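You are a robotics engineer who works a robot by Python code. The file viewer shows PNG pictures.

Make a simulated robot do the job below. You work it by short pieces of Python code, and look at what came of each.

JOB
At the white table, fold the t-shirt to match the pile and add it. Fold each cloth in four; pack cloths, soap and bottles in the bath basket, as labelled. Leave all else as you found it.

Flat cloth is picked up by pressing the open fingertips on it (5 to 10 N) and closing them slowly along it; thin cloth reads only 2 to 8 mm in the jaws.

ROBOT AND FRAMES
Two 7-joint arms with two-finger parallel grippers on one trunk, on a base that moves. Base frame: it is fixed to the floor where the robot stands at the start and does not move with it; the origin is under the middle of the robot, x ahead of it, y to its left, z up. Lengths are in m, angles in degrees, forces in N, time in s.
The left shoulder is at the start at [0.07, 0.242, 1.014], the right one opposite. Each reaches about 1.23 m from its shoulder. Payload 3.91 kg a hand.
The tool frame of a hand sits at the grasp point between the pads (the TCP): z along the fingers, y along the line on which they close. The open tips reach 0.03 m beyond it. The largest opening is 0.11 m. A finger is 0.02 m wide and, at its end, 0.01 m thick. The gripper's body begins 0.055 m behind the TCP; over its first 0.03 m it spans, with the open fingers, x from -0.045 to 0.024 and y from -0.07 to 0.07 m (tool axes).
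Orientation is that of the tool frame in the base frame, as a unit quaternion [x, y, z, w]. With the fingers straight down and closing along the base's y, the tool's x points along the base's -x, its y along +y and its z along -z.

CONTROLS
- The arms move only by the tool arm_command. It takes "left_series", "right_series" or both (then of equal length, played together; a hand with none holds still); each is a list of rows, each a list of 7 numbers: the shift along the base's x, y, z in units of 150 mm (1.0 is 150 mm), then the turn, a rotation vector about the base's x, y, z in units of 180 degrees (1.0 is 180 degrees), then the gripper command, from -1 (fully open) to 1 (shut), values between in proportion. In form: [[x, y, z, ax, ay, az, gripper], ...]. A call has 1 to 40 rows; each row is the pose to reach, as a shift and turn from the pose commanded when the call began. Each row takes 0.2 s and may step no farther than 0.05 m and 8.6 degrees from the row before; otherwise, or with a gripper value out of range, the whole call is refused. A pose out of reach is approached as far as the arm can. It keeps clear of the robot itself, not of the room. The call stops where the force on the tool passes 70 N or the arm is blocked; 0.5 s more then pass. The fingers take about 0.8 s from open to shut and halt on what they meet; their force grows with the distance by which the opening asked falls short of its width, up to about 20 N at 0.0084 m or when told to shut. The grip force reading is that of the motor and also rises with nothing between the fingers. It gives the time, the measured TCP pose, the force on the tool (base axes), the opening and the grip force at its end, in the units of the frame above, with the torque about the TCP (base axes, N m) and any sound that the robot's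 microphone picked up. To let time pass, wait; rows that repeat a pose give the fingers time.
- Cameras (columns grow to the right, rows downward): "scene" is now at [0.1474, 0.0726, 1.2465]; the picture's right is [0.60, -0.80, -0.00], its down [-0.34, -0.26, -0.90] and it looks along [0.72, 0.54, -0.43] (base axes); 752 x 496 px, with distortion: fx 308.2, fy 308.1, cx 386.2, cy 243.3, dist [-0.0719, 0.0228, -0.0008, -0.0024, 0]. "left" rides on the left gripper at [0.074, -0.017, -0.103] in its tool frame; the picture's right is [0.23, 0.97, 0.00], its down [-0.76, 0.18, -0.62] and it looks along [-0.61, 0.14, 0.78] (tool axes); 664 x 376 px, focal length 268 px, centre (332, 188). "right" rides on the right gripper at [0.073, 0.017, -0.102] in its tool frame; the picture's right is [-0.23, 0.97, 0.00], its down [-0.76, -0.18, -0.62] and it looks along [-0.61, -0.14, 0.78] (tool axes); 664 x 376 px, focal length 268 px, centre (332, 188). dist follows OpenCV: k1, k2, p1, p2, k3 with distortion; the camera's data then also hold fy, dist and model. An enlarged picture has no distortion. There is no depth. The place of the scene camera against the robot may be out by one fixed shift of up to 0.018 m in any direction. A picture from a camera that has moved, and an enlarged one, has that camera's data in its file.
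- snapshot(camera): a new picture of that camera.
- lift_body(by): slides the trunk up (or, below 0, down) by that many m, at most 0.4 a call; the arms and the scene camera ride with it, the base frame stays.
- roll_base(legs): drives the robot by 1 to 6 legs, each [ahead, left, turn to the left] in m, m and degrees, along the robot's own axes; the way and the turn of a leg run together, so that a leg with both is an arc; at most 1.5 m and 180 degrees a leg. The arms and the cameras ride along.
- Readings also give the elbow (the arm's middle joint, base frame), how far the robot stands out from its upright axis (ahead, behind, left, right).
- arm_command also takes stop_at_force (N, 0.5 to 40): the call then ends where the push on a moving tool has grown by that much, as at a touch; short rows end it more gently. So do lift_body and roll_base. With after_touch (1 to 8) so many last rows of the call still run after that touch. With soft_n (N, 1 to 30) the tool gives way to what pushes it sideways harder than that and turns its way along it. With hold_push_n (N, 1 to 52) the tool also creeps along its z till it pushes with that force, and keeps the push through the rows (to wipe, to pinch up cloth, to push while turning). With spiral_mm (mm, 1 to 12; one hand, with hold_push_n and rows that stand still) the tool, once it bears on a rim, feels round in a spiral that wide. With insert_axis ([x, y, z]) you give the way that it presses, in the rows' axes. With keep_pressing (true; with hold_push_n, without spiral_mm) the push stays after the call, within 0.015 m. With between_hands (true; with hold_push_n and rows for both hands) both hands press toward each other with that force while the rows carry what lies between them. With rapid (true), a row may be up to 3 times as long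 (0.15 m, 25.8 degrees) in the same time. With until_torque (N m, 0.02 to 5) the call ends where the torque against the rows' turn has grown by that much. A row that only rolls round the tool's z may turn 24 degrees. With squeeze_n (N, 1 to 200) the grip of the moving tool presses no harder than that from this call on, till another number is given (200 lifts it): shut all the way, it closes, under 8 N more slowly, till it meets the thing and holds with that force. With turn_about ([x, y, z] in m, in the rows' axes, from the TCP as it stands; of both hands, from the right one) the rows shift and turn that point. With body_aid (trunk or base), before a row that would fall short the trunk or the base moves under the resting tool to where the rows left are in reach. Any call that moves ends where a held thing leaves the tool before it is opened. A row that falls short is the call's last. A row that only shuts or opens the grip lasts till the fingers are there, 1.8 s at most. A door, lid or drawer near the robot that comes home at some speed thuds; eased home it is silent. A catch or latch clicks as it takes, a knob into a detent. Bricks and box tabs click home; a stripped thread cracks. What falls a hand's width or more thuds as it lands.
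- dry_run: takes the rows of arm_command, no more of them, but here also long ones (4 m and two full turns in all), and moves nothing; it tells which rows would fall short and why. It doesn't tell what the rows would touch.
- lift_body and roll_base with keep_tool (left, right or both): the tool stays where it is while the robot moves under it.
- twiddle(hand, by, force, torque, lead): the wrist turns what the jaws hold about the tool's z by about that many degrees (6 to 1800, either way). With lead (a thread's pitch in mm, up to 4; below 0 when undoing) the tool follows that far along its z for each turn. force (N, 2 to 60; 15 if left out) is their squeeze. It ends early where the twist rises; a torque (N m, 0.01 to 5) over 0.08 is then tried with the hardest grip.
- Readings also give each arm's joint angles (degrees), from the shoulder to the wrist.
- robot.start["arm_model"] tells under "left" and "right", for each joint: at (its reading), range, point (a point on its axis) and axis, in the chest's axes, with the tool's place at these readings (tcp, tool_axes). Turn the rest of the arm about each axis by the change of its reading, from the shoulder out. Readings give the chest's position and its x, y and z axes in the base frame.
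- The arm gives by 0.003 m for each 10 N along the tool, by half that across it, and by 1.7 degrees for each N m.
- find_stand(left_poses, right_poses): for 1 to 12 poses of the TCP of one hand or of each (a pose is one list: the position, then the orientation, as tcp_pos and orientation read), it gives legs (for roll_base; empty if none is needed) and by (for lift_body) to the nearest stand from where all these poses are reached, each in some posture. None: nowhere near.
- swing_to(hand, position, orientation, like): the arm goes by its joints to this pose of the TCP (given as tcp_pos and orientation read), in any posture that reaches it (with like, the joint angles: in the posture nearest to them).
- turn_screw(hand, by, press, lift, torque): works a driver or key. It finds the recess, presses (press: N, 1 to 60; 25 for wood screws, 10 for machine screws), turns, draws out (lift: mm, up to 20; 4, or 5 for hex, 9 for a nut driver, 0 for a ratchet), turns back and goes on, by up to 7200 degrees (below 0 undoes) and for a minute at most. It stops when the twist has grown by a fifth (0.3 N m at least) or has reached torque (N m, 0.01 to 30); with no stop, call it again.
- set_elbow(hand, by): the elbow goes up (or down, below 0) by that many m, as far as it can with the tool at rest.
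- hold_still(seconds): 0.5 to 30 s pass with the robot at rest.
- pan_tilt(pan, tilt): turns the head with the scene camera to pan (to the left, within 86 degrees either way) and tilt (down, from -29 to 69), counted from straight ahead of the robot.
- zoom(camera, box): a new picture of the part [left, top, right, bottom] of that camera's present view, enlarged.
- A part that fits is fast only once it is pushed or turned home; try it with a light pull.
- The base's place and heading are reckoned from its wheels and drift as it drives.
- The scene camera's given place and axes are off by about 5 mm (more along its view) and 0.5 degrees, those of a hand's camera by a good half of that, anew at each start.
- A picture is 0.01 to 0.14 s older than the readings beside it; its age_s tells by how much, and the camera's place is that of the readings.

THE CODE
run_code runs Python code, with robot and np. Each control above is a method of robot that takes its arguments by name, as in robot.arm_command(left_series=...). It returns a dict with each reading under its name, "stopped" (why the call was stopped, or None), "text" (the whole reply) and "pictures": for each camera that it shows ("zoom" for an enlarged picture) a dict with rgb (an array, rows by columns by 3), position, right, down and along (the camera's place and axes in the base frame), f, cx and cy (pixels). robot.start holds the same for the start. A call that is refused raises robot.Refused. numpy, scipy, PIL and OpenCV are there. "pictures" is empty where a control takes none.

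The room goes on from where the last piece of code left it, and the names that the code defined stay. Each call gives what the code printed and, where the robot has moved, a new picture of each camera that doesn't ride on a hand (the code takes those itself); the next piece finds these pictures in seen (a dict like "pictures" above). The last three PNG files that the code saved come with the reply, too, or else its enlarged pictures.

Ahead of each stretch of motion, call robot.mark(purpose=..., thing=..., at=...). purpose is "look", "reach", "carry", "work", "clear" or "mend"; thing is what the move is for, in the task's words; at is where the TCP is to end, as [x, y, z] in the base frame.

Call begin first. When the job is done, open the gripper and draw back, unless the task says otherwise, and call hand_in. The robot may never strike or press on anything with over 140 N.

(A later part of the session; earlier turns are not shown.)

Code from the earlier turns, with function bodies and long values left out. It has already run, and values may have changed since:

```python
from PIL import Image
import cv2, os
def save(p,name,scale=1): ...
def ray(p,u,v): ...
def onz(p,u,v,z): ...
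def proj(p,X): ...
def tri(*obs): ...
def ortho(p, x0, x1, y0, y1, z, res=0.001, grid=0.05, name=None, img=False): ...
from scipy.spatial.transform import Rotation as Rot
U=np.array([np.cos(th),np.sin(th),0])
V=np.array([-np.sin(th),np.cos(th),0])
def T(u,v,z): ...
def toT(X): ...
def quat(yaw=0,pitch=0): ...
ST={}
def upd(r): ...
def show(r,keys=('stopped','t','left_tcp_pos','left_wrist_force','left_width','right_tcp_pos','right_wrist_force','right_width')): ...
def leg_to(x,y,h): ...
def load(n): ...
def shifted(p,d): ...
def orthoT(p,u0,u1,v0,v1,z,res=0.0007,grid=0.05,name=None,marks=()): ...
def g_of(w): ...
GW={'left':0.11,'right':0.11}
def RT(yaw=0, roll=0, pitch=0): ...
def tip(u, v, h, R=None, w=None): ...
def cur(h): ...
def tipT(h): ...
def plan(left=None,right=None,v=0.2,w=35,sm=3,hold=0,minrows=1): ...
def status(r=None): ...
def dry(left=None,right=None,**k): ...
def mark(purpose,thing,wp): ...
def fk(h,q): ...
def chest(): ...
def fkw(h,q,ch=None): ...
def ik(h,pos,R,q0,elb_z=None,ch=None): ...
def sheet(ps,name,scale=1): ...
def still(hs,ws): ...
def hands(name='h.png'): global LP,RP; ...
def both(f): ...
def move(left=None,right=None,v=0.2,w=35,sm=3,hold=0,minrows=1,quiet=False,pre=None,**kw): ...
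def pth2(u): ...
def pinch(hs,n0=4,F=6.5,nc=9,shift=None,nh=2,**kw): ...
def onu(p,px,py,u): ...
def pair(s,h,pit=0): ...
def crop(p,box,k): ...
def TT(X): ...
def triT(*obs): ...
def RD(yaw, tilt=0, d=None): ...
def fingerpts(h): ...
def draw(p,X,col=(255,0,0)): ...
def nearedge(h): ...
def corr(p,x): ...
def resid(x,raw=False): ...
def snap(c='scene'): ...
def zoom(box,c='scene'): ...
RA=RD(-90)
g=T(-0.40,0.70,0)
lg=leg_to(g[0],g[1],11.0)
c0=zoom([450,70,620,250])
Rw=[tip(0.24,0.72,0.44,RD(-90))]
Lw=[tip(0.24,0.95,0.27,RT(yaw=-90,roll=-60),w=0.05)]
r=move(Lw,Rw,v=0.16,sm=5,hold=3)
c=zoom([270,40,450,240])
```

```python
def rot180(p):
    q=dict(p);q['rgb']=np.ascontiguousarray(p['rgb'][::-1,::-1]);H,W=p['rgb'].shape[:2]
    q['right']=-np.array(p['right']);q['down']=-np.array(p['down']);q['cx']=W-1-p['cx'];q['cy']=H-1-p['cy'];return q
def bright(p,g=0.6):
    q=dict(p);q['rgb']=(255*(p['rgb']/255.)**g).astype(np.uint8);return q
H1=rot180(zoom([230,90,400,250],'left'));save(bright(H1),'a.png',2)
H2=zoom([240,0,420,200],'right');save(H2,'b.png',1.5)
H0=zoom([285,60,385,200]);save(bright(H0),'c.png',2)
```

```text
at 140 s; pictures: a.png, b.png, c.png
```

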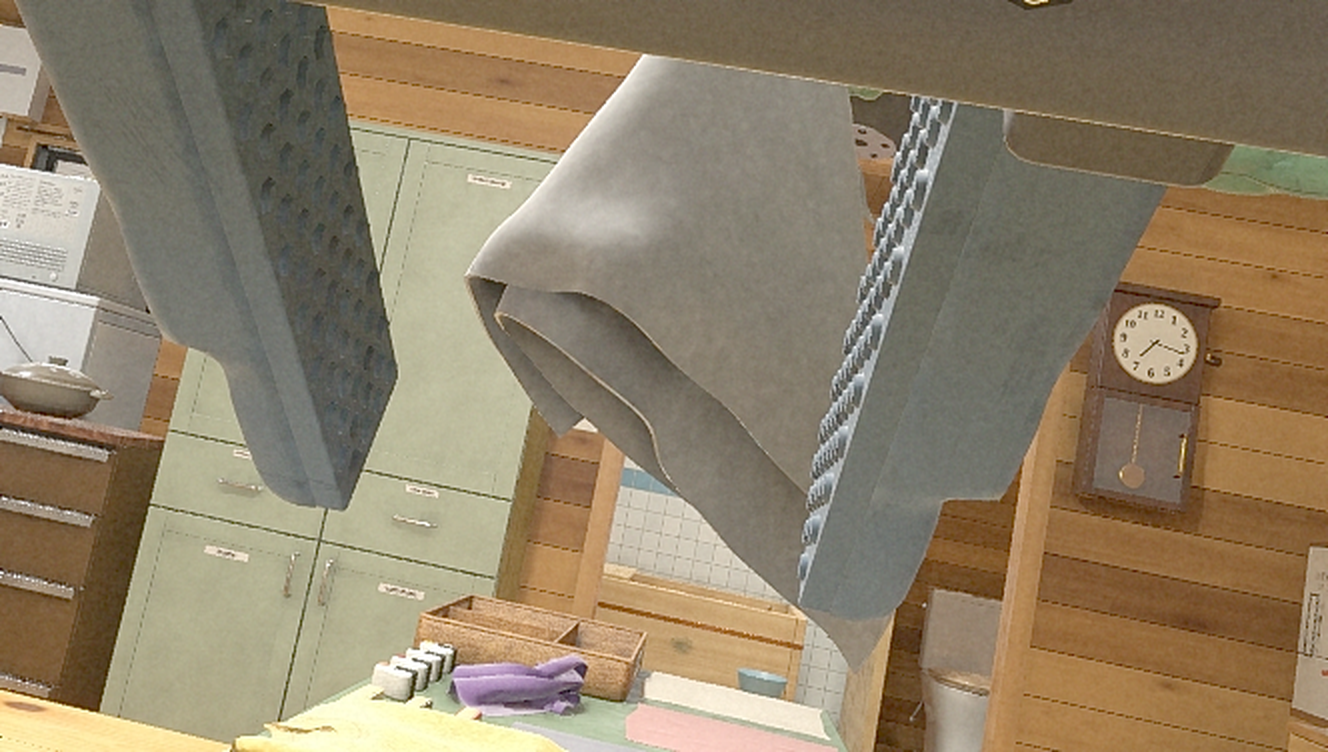

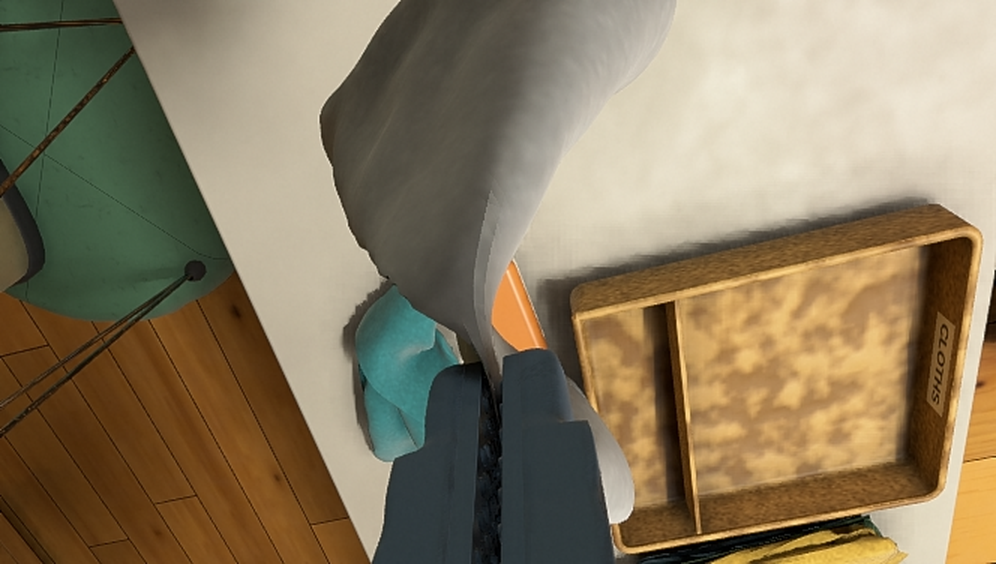

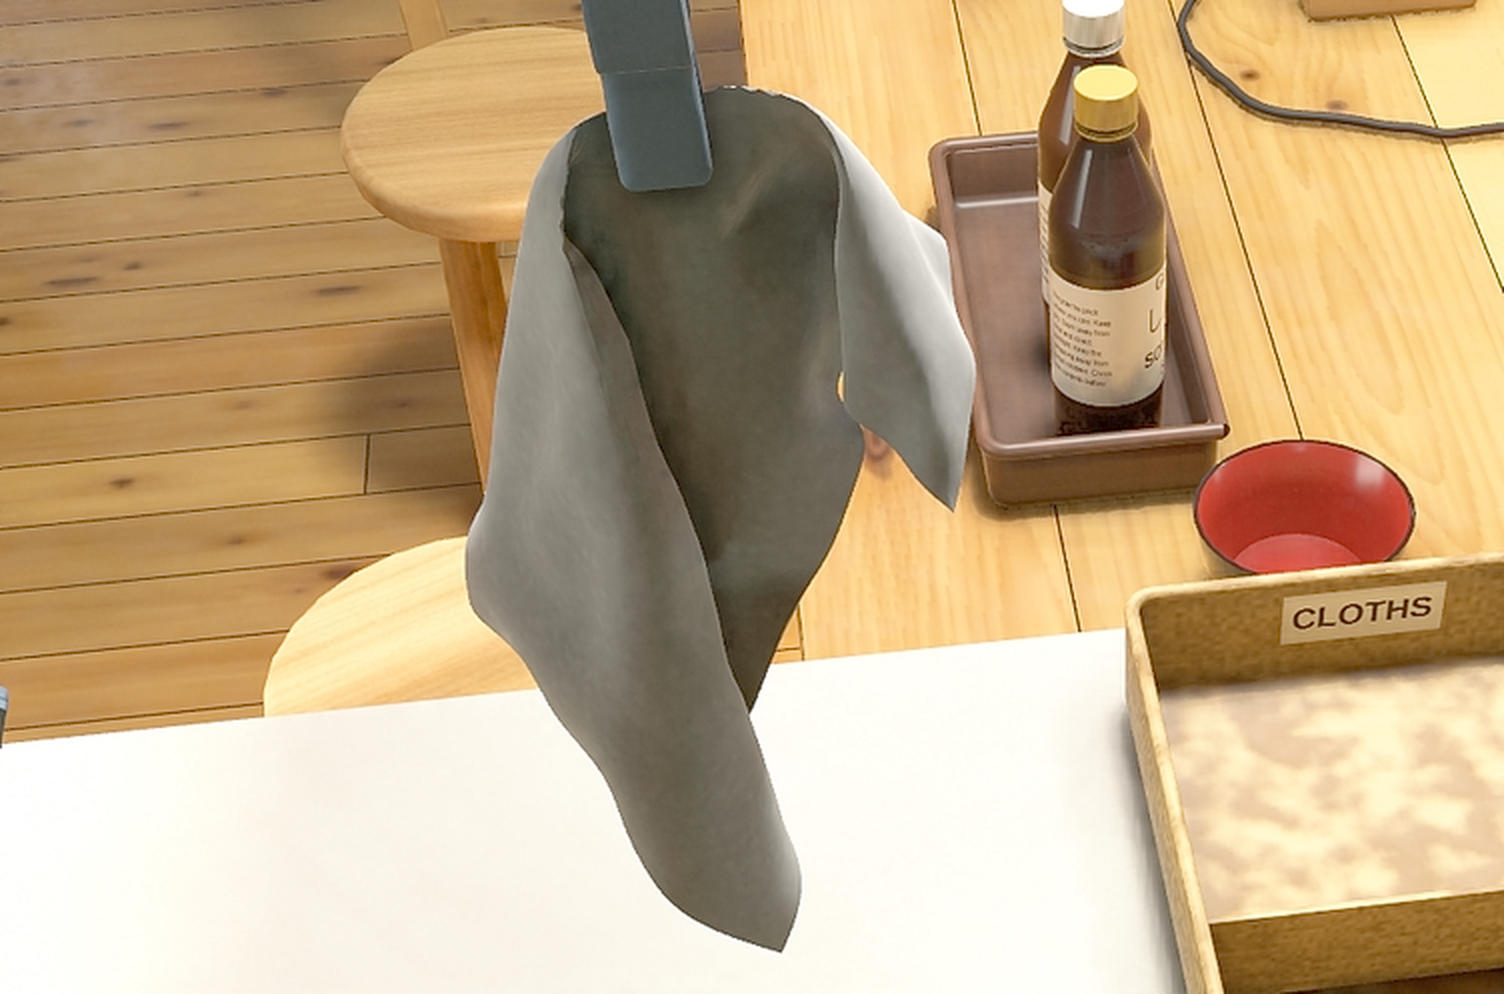

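```python
c0s=shifted(c0,T(0.2401,0.7213,0.4405)-T(0.1338,0.3477,0.4179))
print('tip',triT((H0,783/2,952/2),(H1,853/2,670/2)),triT((H0,783/2,952/2),(c0s,507/1.5,613/1.5)))
print('tail',triT((H0,953/2,510/2),(c0s,758/1.5,388/1.5)))
X=tri((H0,783/2,952/2),(c0s,507/1.5,613/1.5))[0];print(proj(H1,X)*2)
def epi(pa,uv,pb,d0=0.2,d1=1.0,n=60):
    o,d=ray(pa,*uv);return np.array([o+d*s for s in np.linspace(d0,d1,n)])
def lines(p,Ls,k=2):
    im=np.array(Image.fromarray(p['rgb']).resize((p['rgb'].shape[1]*k,p['rgb'].shape[0]*k),Image.LANCZOS))
    cols=[(255,0,0),(0,200,0),(0,0,255),(255,0,255),(0,200,200),(255,128,0)]
    for i,L_ in enumerate(Ls):
        cv2.polylines(im,[(proj(p,L_)*k).round().astype(np.int32)],False,cols[i%6],1,cv2.LINE_AA)
    return im
Image.fromarray(lines(bright(H0),[epi(H1,(a_/2,b_/2),H0,0.25,0.45) for a_,b_ in [(853,670),(808,490),(670,485),(560,435),(467,275)]])).save('a.png')
save(bright(crop(c0,(200,90,540,430),3)),'b.png')
```

```text
tip (array([0.1806, 0.7268, 0.2325]), [0.0, 0.0]) (array([0.1772, 0.7254, 0.2416]), [0.0036, 0.0036])
tail (array([0.1885, 0.6636, 0.3784]), [0.0001, 0.0001])
[[869.66600702 639.49082953]]
at 140 s; pictures: a.png, b.png
```

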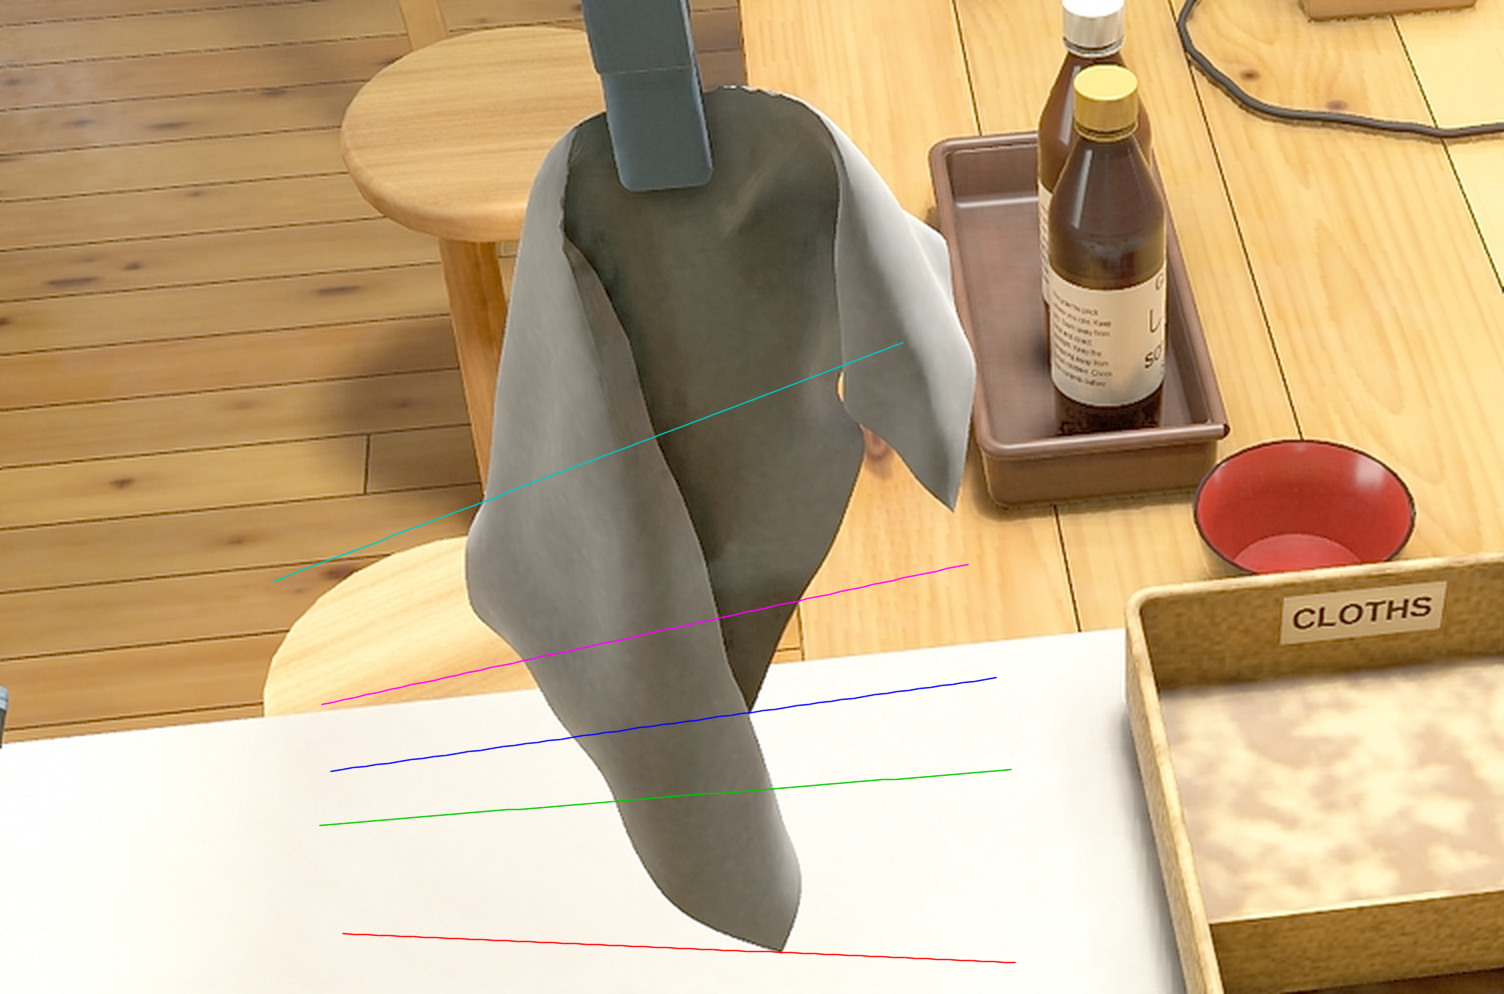

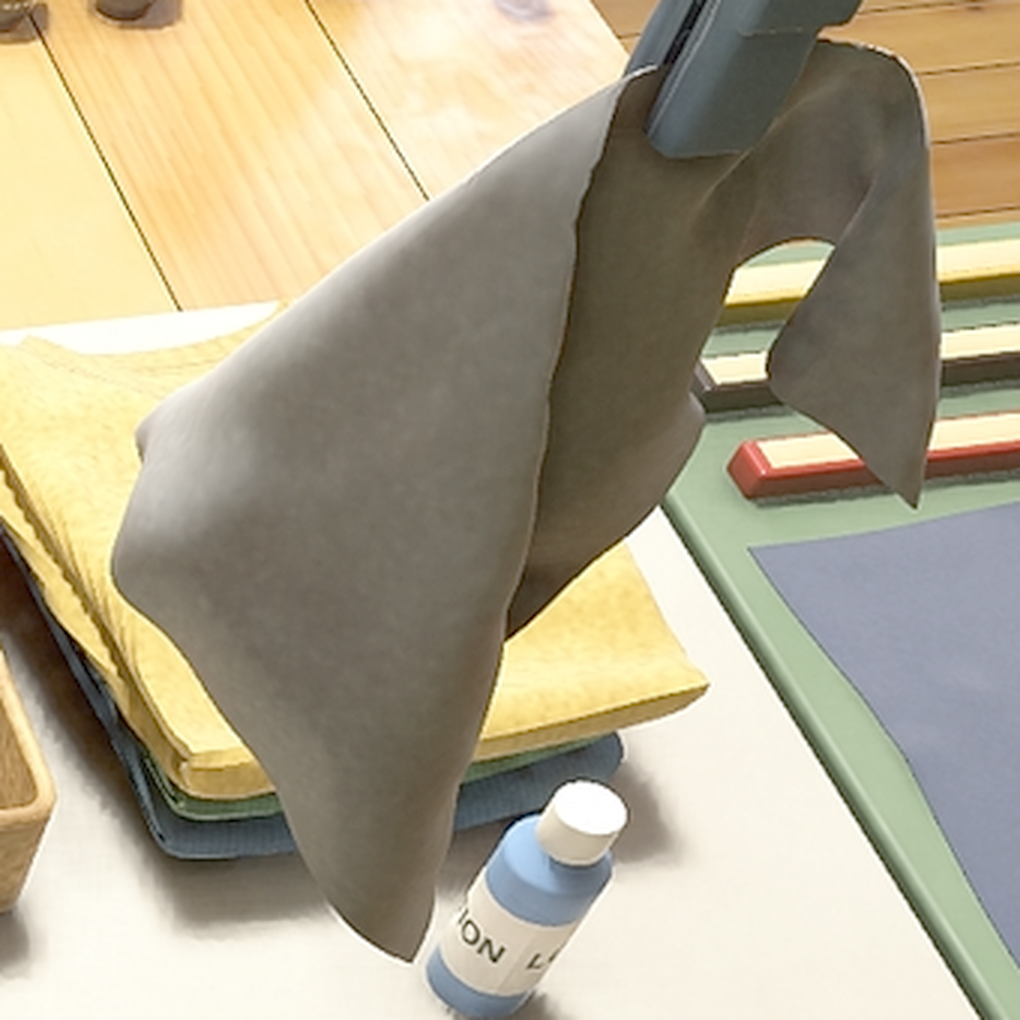

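```python
def Wd(d): d=np.array(d,float); return d[0]*U+d[1]*V+np.array([0,0,d[2]])
def RF(f,c):
    # fingers along f, tool y along c (table axes)
    z=Wd(f);z/=np.linalg.norm(z);y=Wd(c);y-=z*(y@z);y/=np.linalg.norm(y)
    return Rot.from_matrix(np.array([np.cross(y,z),y,z]).T)
print(cur('left')[1].apply([0,1,0])@U)
print(triT((H0,617/2,800/2),(H1,808/2,490/2)))
G=np.array([0.187,0.734,0.251])
for f in [(0.4,-0.9,0.0),(0.4,-0.9,0.2),(0.4,-0.9,0.4),(0.25,-0.95,0.1),(0.5,-0.85,0.3)]:
    f=np.array(f)/np.linalg.norm(f);R=RF(f,(0.9,0.42,-0.25))
    wp=[tip(*(G-0.07*f),R,w=0.055),tip(*(G+0.015*f),R)]
    print(f.round(2),ik('left',wp[1][0],R,np.array(ST['left_joint angles']),1.15));dry(wp,None,v=0.1,w=25)
```

```text
0.9999967284595891
(array([0.2039, 0.7669, 0.2787]), [0.0001, 0.0001])
[ 0.41 -0.91  0.  ] (array([ 33.,  55., -64., 128., 164.,  -1., -98.]), 0.0, 0.1, array([-0.13,  1.36,  1.04]))
16 rows: every row is in reach
[ 0.4 -0.9  0.2] (array([  16.,   47.,  -47.,  125.,  164.,  -11., -105.]), 0.0, 0.1, array([-0.19,  1.32,  0.95]))
17 rows: every row is in reach
[ 0.38 -0.85  0.38] (array([   8.,   39.,  -37.,  121.,  164.,  -22., -111.]), 0.0, 0.1, array([-0.24,  1.26,  0.88]))
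18 rows: every row is in reach
[ 0.25 -0.96  0.1 ] (array([ 30.,  53., -59., 123., 164., -16., -99.]), 0.0, 0.1, array([-0.14,  1.35,  1.02]))
15 rows: every row is in reach
[ 0.49 -0.82  0.29] (array([   7.,   41.,  -38.,  125.,  164.,  -11., -110.]), 0.0, 0.1, array([-0.24,  1.27,  0.89]))
18 rows: every row is in reach
at 140 s; pictures: scene
```

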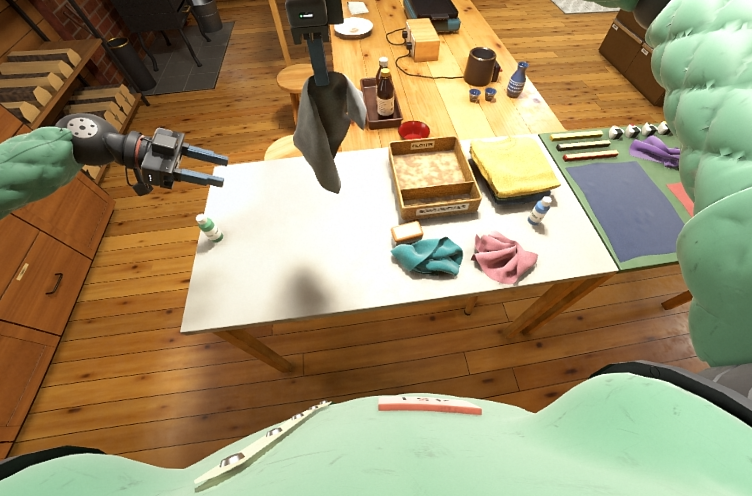

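```python
f=np.array((0.36,-0.92,0.17));f/=np.linalg.norm(f);Rg=RF(f,(0.9,0.42,-0.2))
mark('reach','grey cloth',tip(*(G+0.015*f),Rg))
r=move([tip(*(G-0.06*f),Rg,w=0.055)],None,v=0.1,w=25,hold=1)
H1=rot180(zoom([230,60,430,220],'left'));H0=zoom([270,110,380,220]);sheet([bright(H1),bright(H0)],'a.png',1.3)
```

```text
left tip [0.1649 0.7893 0.2409] F [-0.2, -0.7, -0.4] w 0.0562 gf 0.1 q [1.6, 48.0, -29.5, 126.3, 140.3, -23.3, -84.9] elb [-0.29  1.33  0.94]
right tip [0.2399 0.7214 0.4406] F [-0.5, 1.4, 0.3] w 0.0025 gf 14.1 q [93.6, 28.1, -80.9, 113.6, -83.3, 98.5, -4.0] elb [0.16 0.23 1.35]
at 143 s; pictures: scene, a.png
```

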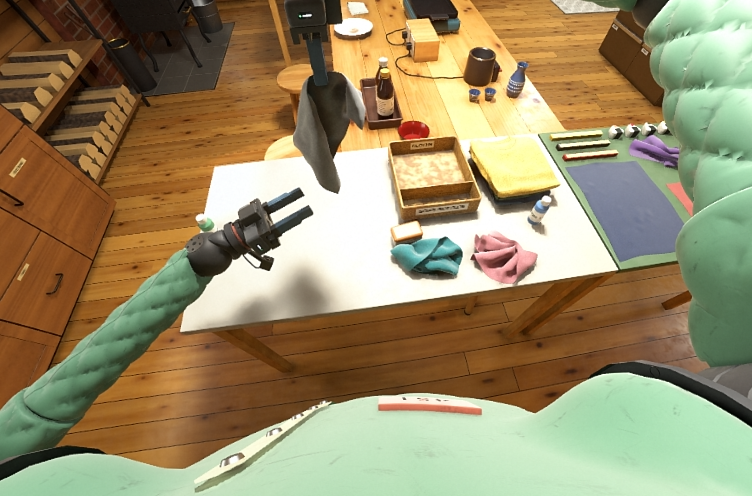

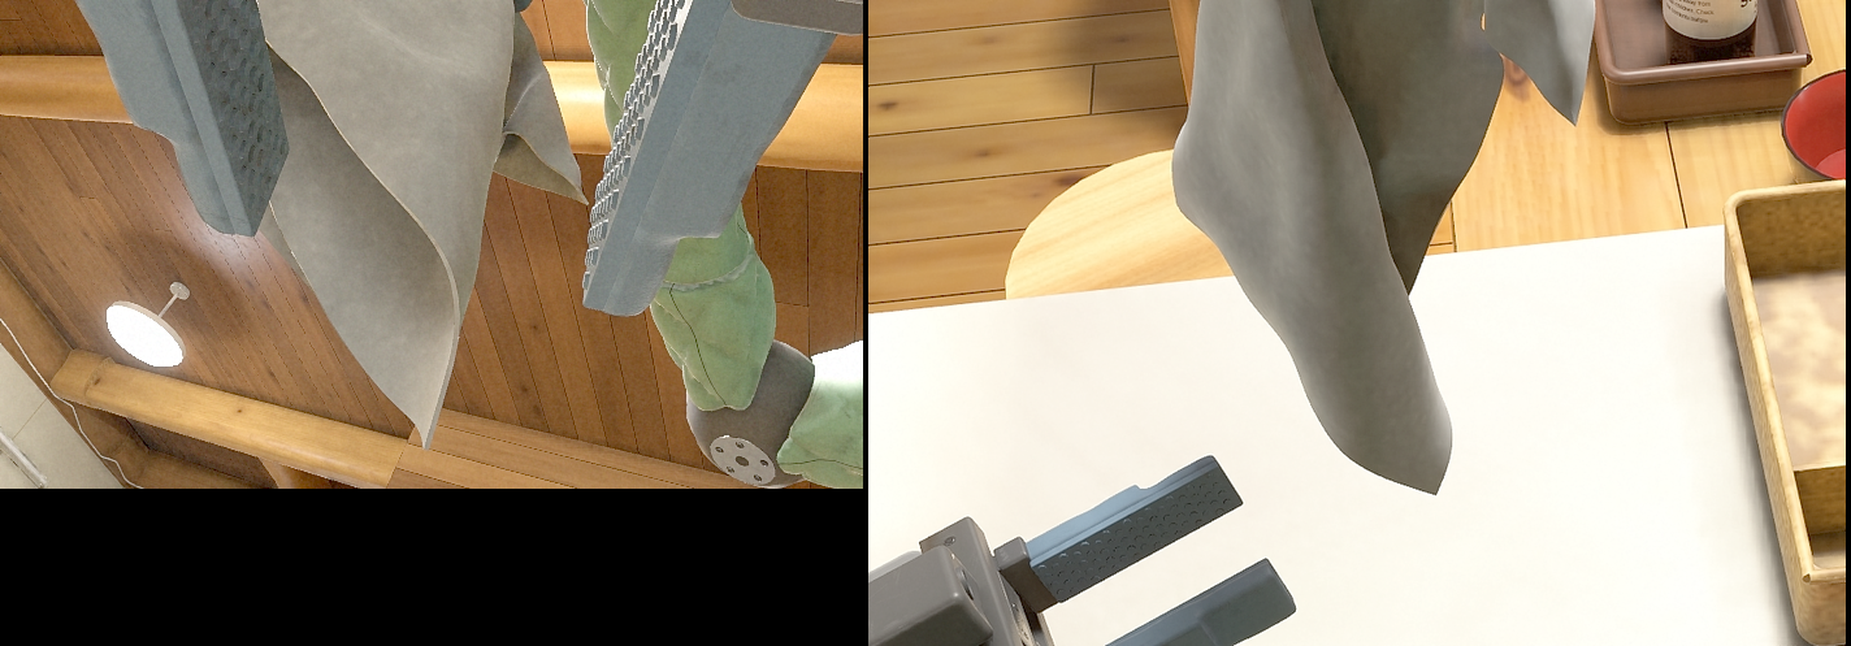

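```python
k=1.3;off=668
def s0(x,y): return (x/k-off,y/k)
def toTool(h,X):
    p,R=cur(h);return (R.inv().apply(X-p)-np.array([0,0,0.03])).round(4)
Xt,e=tri((H0,*s0(1437,493)),(H1,428/k,447/k));print(TT(Xt),e,toTool('left',Xt))
pts=[(452,360),(458,310),(440,255),(380,380),(340,330),(300,265)]
Image.fromarray(lines(bright(H0),[epi(H1,(a_/k,b_/k),H0,0.15,0.26) for a_,b_ in pts])).save('a.png')
Image.fromarray(lines(bright(crop(c0s,(280,280,450,430),3)),[epi(H1,(a_/k,b_/k),H0,0.15,0.26) for a_,b_ in pts])).save('b.png')
```

```text
[0.18   0.726  0.2325] [0.001, 0.001] [ 0.0204 -0.005   0.0621]
at 143 s; pictures: a.png, b.png
```

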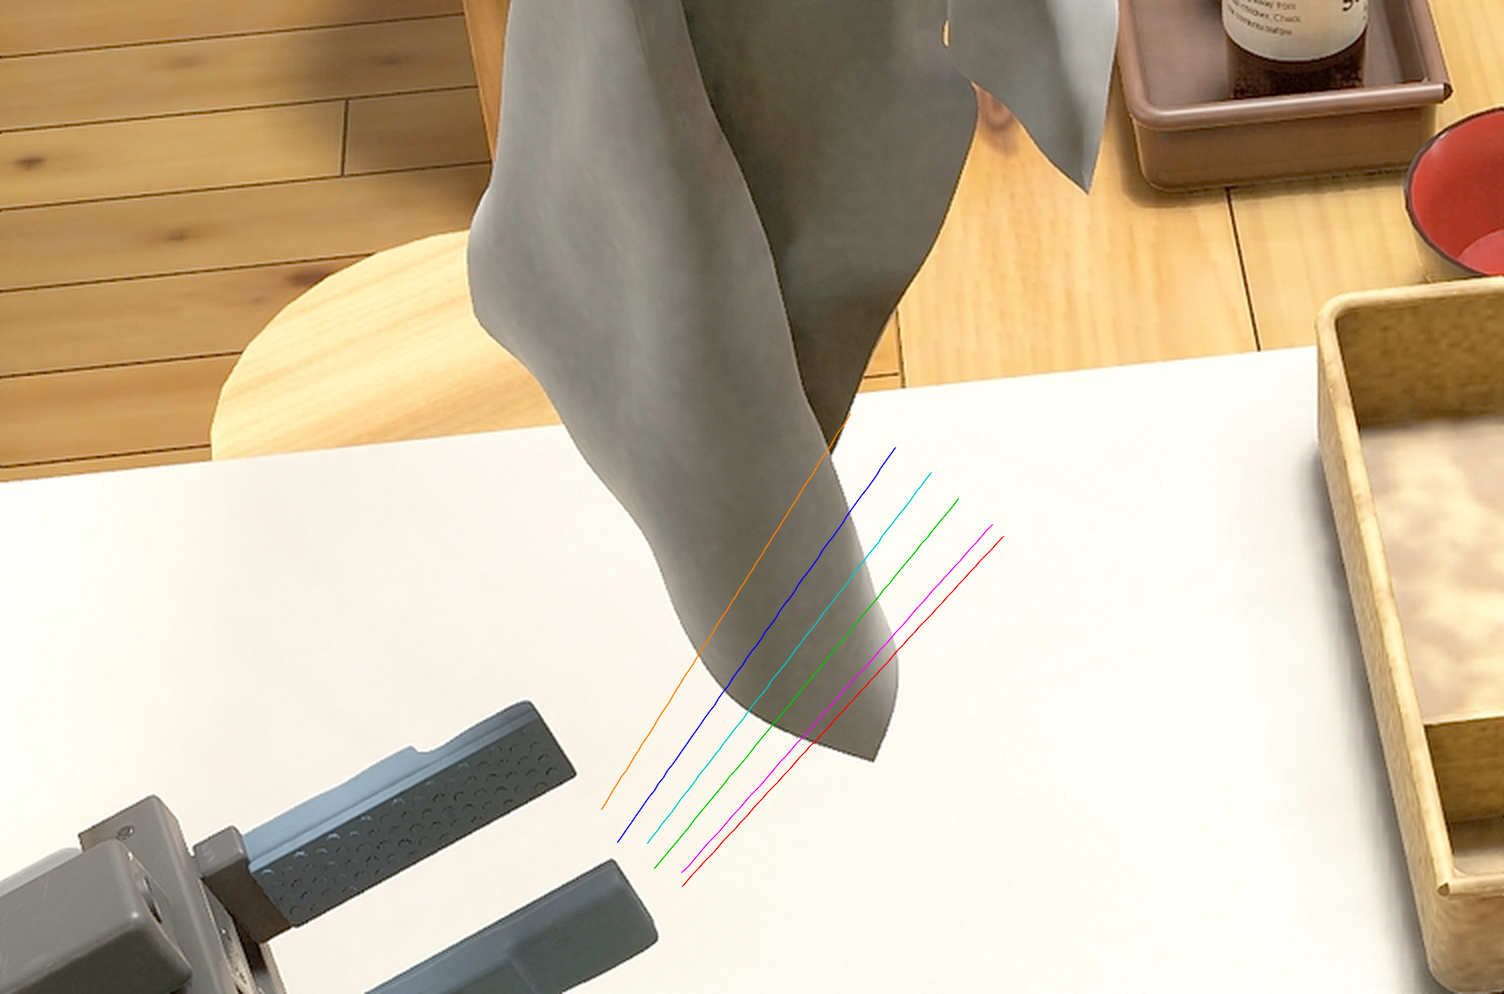

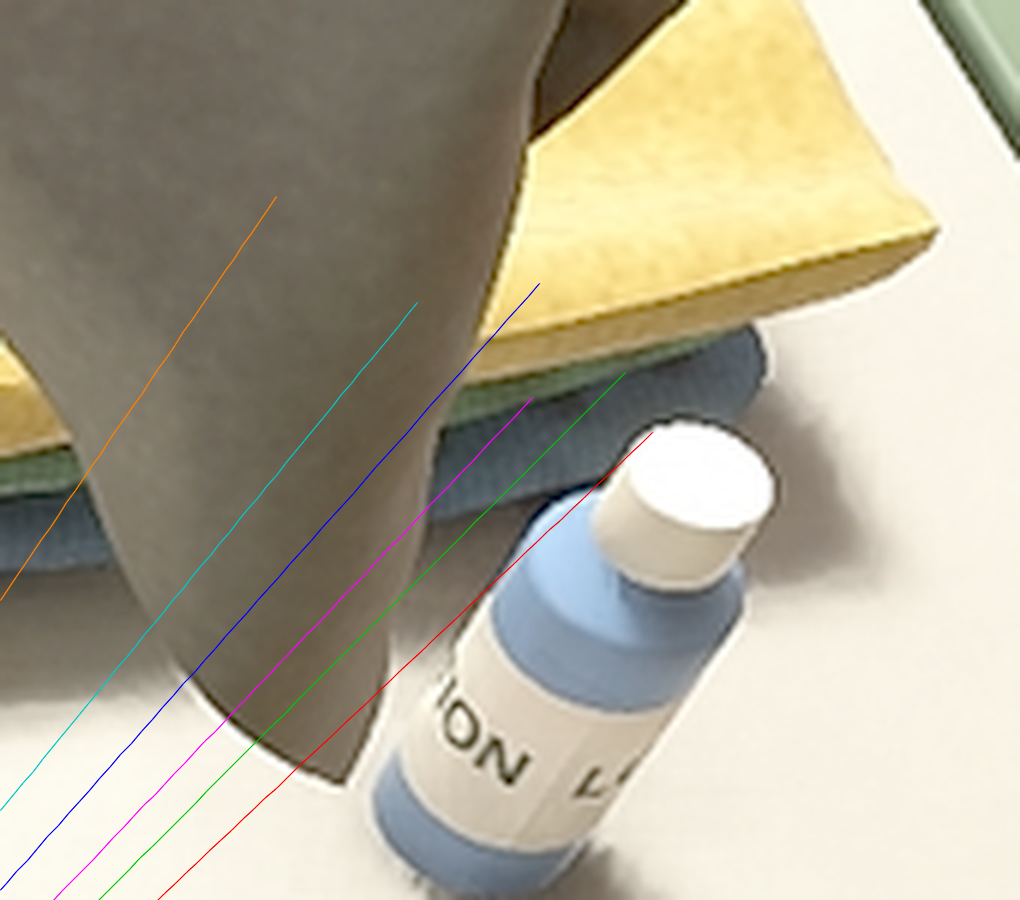

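```python
for a_,b_ in [((452,360),(815,742)),((458,310),(773,723)),((440,255),(725,690)),((380,380),(893,640)),((340,330),(862,565)),((340,330),(820,620)),((300,265),(828,455)),((300,265),(790,510))]:
    X,e=tri((H1,a_[0]/k,a_[1]/k),(H0,b_[0]/2,b_[1]/2));print(toTool('left',X),e)
```

```text
[ 0.0047 -0.0074  0.0512] [0.0001, 0.0001]
[-0.0049 -0.0065  0.045 ] [0.0001, 0.0001]
[-0.0145 -0.0002  0.0393] [0.0001, 0.0001]
[0.0037 0.011  0.0793] [0.0004, 0.0004]
[-0.0082  0.0256  0.0819] [0.0002, 0.0002]
[-0.0024  0.0227  0.067 ] [0.0002, 0.0002]
[-0.0266  0.0439  0.0876] [0.0004, 0.0004]
[-0.0205  0.0402  0.0737] [0.0001, 0.0001]
at 143 s; pictures: none, as the robot has not moved
```

```python
def toolwp(h,d,w=None):
    p,R=cur(h);return (p+R.apply(d),R,w)
r=move([toolwp('left',[-0.001,-0.003,0.04],0.04),toolwp('left',[-0.001,-0.003,0.074],0.04)],None,v=0.06,sm=2)
def shut(hs,w=0.0,n=2):
    s={h+'_series':[[0,0,0,0,0,0,g_of(w)]]*n for h in hs}
    r=upd(robot.arm_command(**s));GW.update({h:w for h in hs});status(r);return r
r=shut(['left'])
H1=rot180(zoom([230,60,430,220],'left'));H0=zoom([270,110,380,220]);sheet([bright(H1),bright(H0)],'a.png',1.1)
```

```text
left tip [0.1889 0.7204 0.2551] F [0.3, 0.0, -0.4] w 0.041 gf 0.0 q [12.5, 44.9, -40.7, 125.3, 134.3, -15.7, -79.4] elb [-0.22  1.3   0.93]
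right tip [0.24   0.7215 0.4406] F [-0.5, 1.6, 0.1] w 0.0025 gf 14.2 q [93.6, 28.1, -81.0, 113.7, -83.3, 98.4, -3.9] elb [0.16 0.23 1.35]
left tip [0.1888 0.7206 0.2548] F [-0.1, -0.4, -0.2] w 0.0022 gf 19.7 q [12.4, 44.8, -40.6, 125.3, 134.4, -15.8, -79.4] elb [-0.22  1.3   0.93]
right tip [0.2402 0.7215 0.4405] F [-0.8, 1.2, 0.5] w 0.0025 gf 14.0 q [93.6, 28.1, -81.0, 113.7, -83.3, 98.4, -3.9] elb [0.16 0.23 1.35]
at 146 s; pictures: scene, a.png
```

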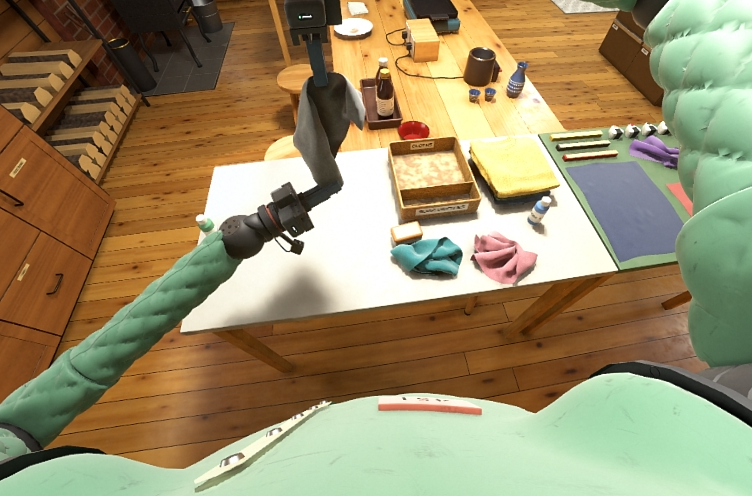

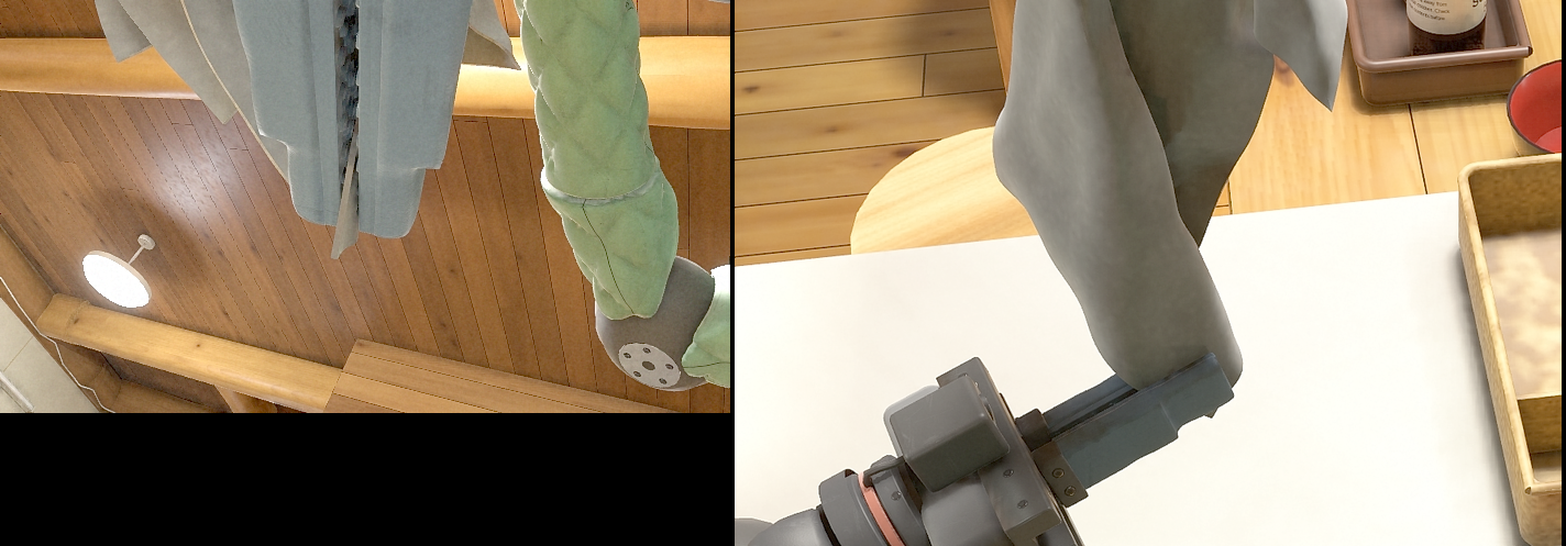

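```python
Lw=[tip(0.20,0.80,0.31,RT(yaw=-80,roll=-50)),tip(0.25,0.84,0.42,RT(yaw=-90,roll=5))]
Rw=[tip(0.24,0.68,0.42,RT(yaw=-90,roll=20)),tip(0.25,0.69,0.33,RT(yaw=-90,roll=55))]
dry(Lw,Rw,v=0.12)
Rw2=[tip(0.25,0.63,0.30,RT(yaw=-90,roll=62),w=0.05)]
dry(Lw+[Lw[-1]],Rw+Rw2,v=0.12)
```

```text
18 rows: every row is in reach
21 rows: every row is in reach
at 147 s; pictures: scene
```

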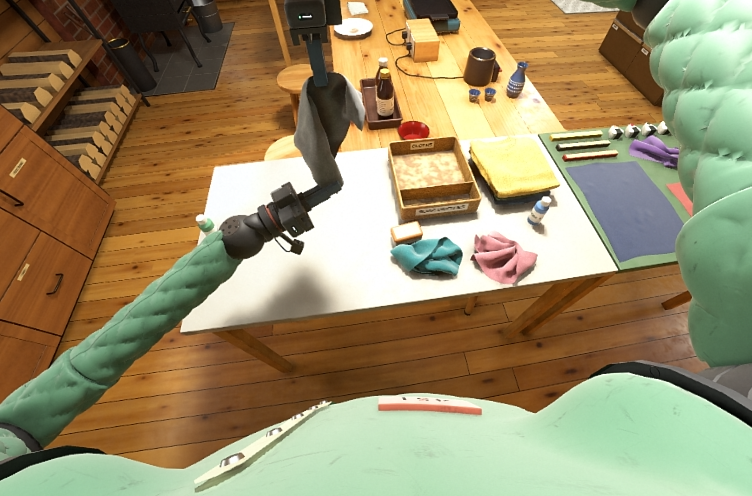

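```python
mark('work','grey cloth',Lw[-1])
r=move(Lw,Rw,v=0.12)
r=move(None,[tip(0.25,0.655,0.32,RT(yaw=-90,roll=58),w=0.05),tip(0.25,0.63,0.25,RT(yaw=-90,roll=75),w=0.05)],v=0.1,pre=0.035,hold=4)
hands();H0=zoom([200,50,380,240]);save(bright(H0),'a.png',2)
```

```text
left tip [0.2496 0.8401 0.4199] F [0.1, 0.3, 0.1] w 0.0022 gf 19.6 q [95.5, 44.9, -85.5, 119.7, 95.7, -100.1, -14.6] elb [0.08 1.29 1.35]
right tip [0.249  0.6908 0.3307] F [0.8, 3.8, -0.7] w 0.0025 gf 14.0 q [61.3, 48.1, -66.1, 120.7, -81.5, 50.7, -29.8] elb [0.01 0.07 1.14]
left tip [0.2497 0.8394 0.4199] F [-0.2, 0.2, 0.2] w 0.0022 gf 19.4 q [95.5, 44.8, -85.4, 119.6, 95.8, -100.1, -14.7] elb [0.08 1.29 1.35]
right tip [0.2502 0.6297 0.2494] F [0.3, 4.2, -0.5] w 0.0504 gf 0.0 q [39.7, 52.1, -54.9, 114.7, -57.0, 42.7, -66.3] elb [-0.09  0.05  1.05]
at 155 s; pictures: scene, h.png, a.png
```

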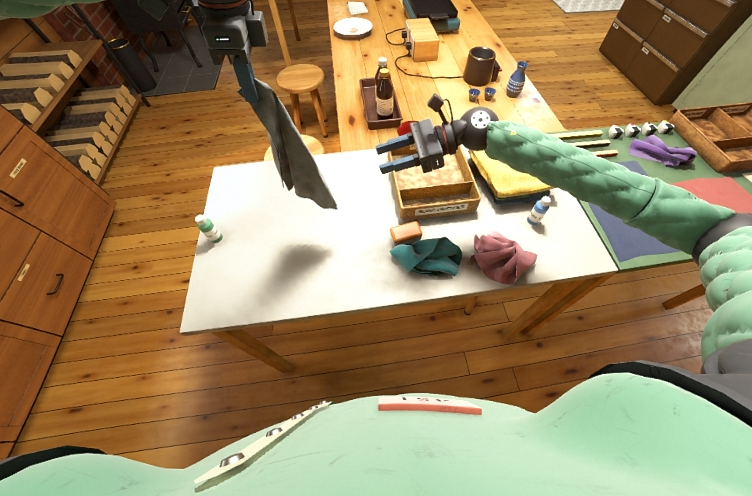

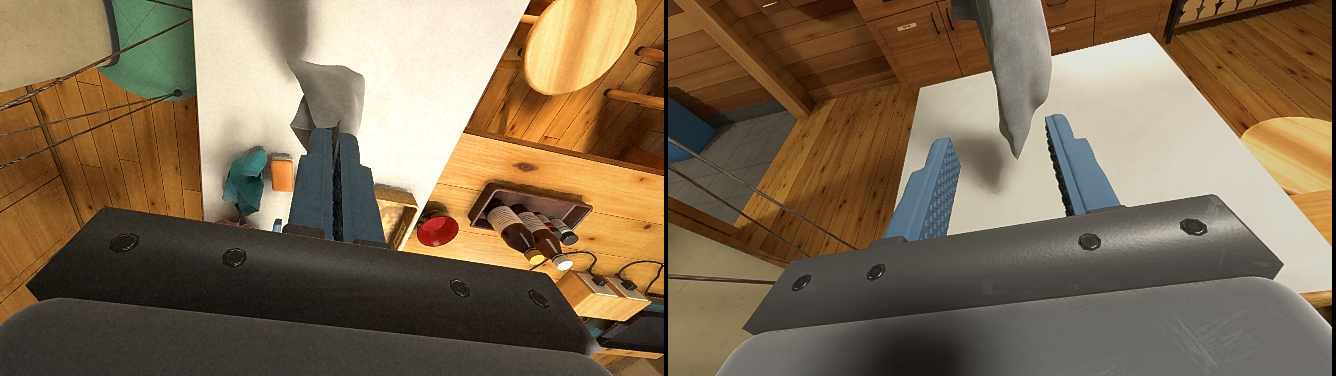

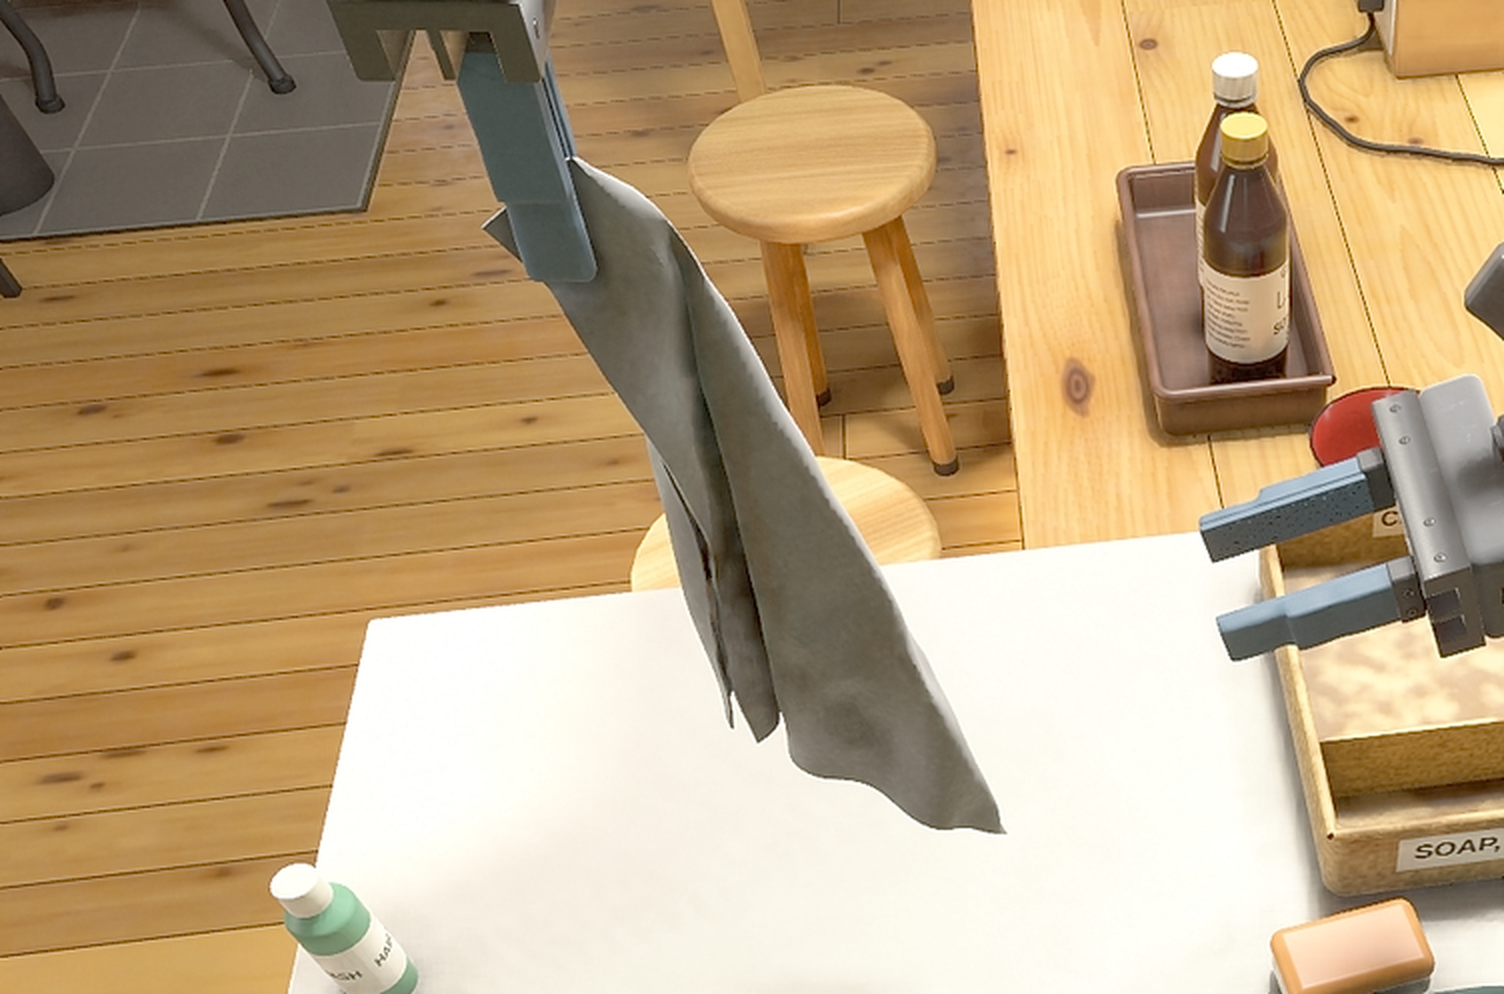

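```python
H0=zoom([255,130,345,215]);H1=zoom([250,30,410,170],'left');H2=zoom([250,0,420,170],'right')
save(bright(H0),'a.png',2);save(bright(H1,0.8),'b.png',2);save(bright(H2,0.8),'c.png',2)
```

```text
at 159 s; pictures: a.png, b.png, c.png
```

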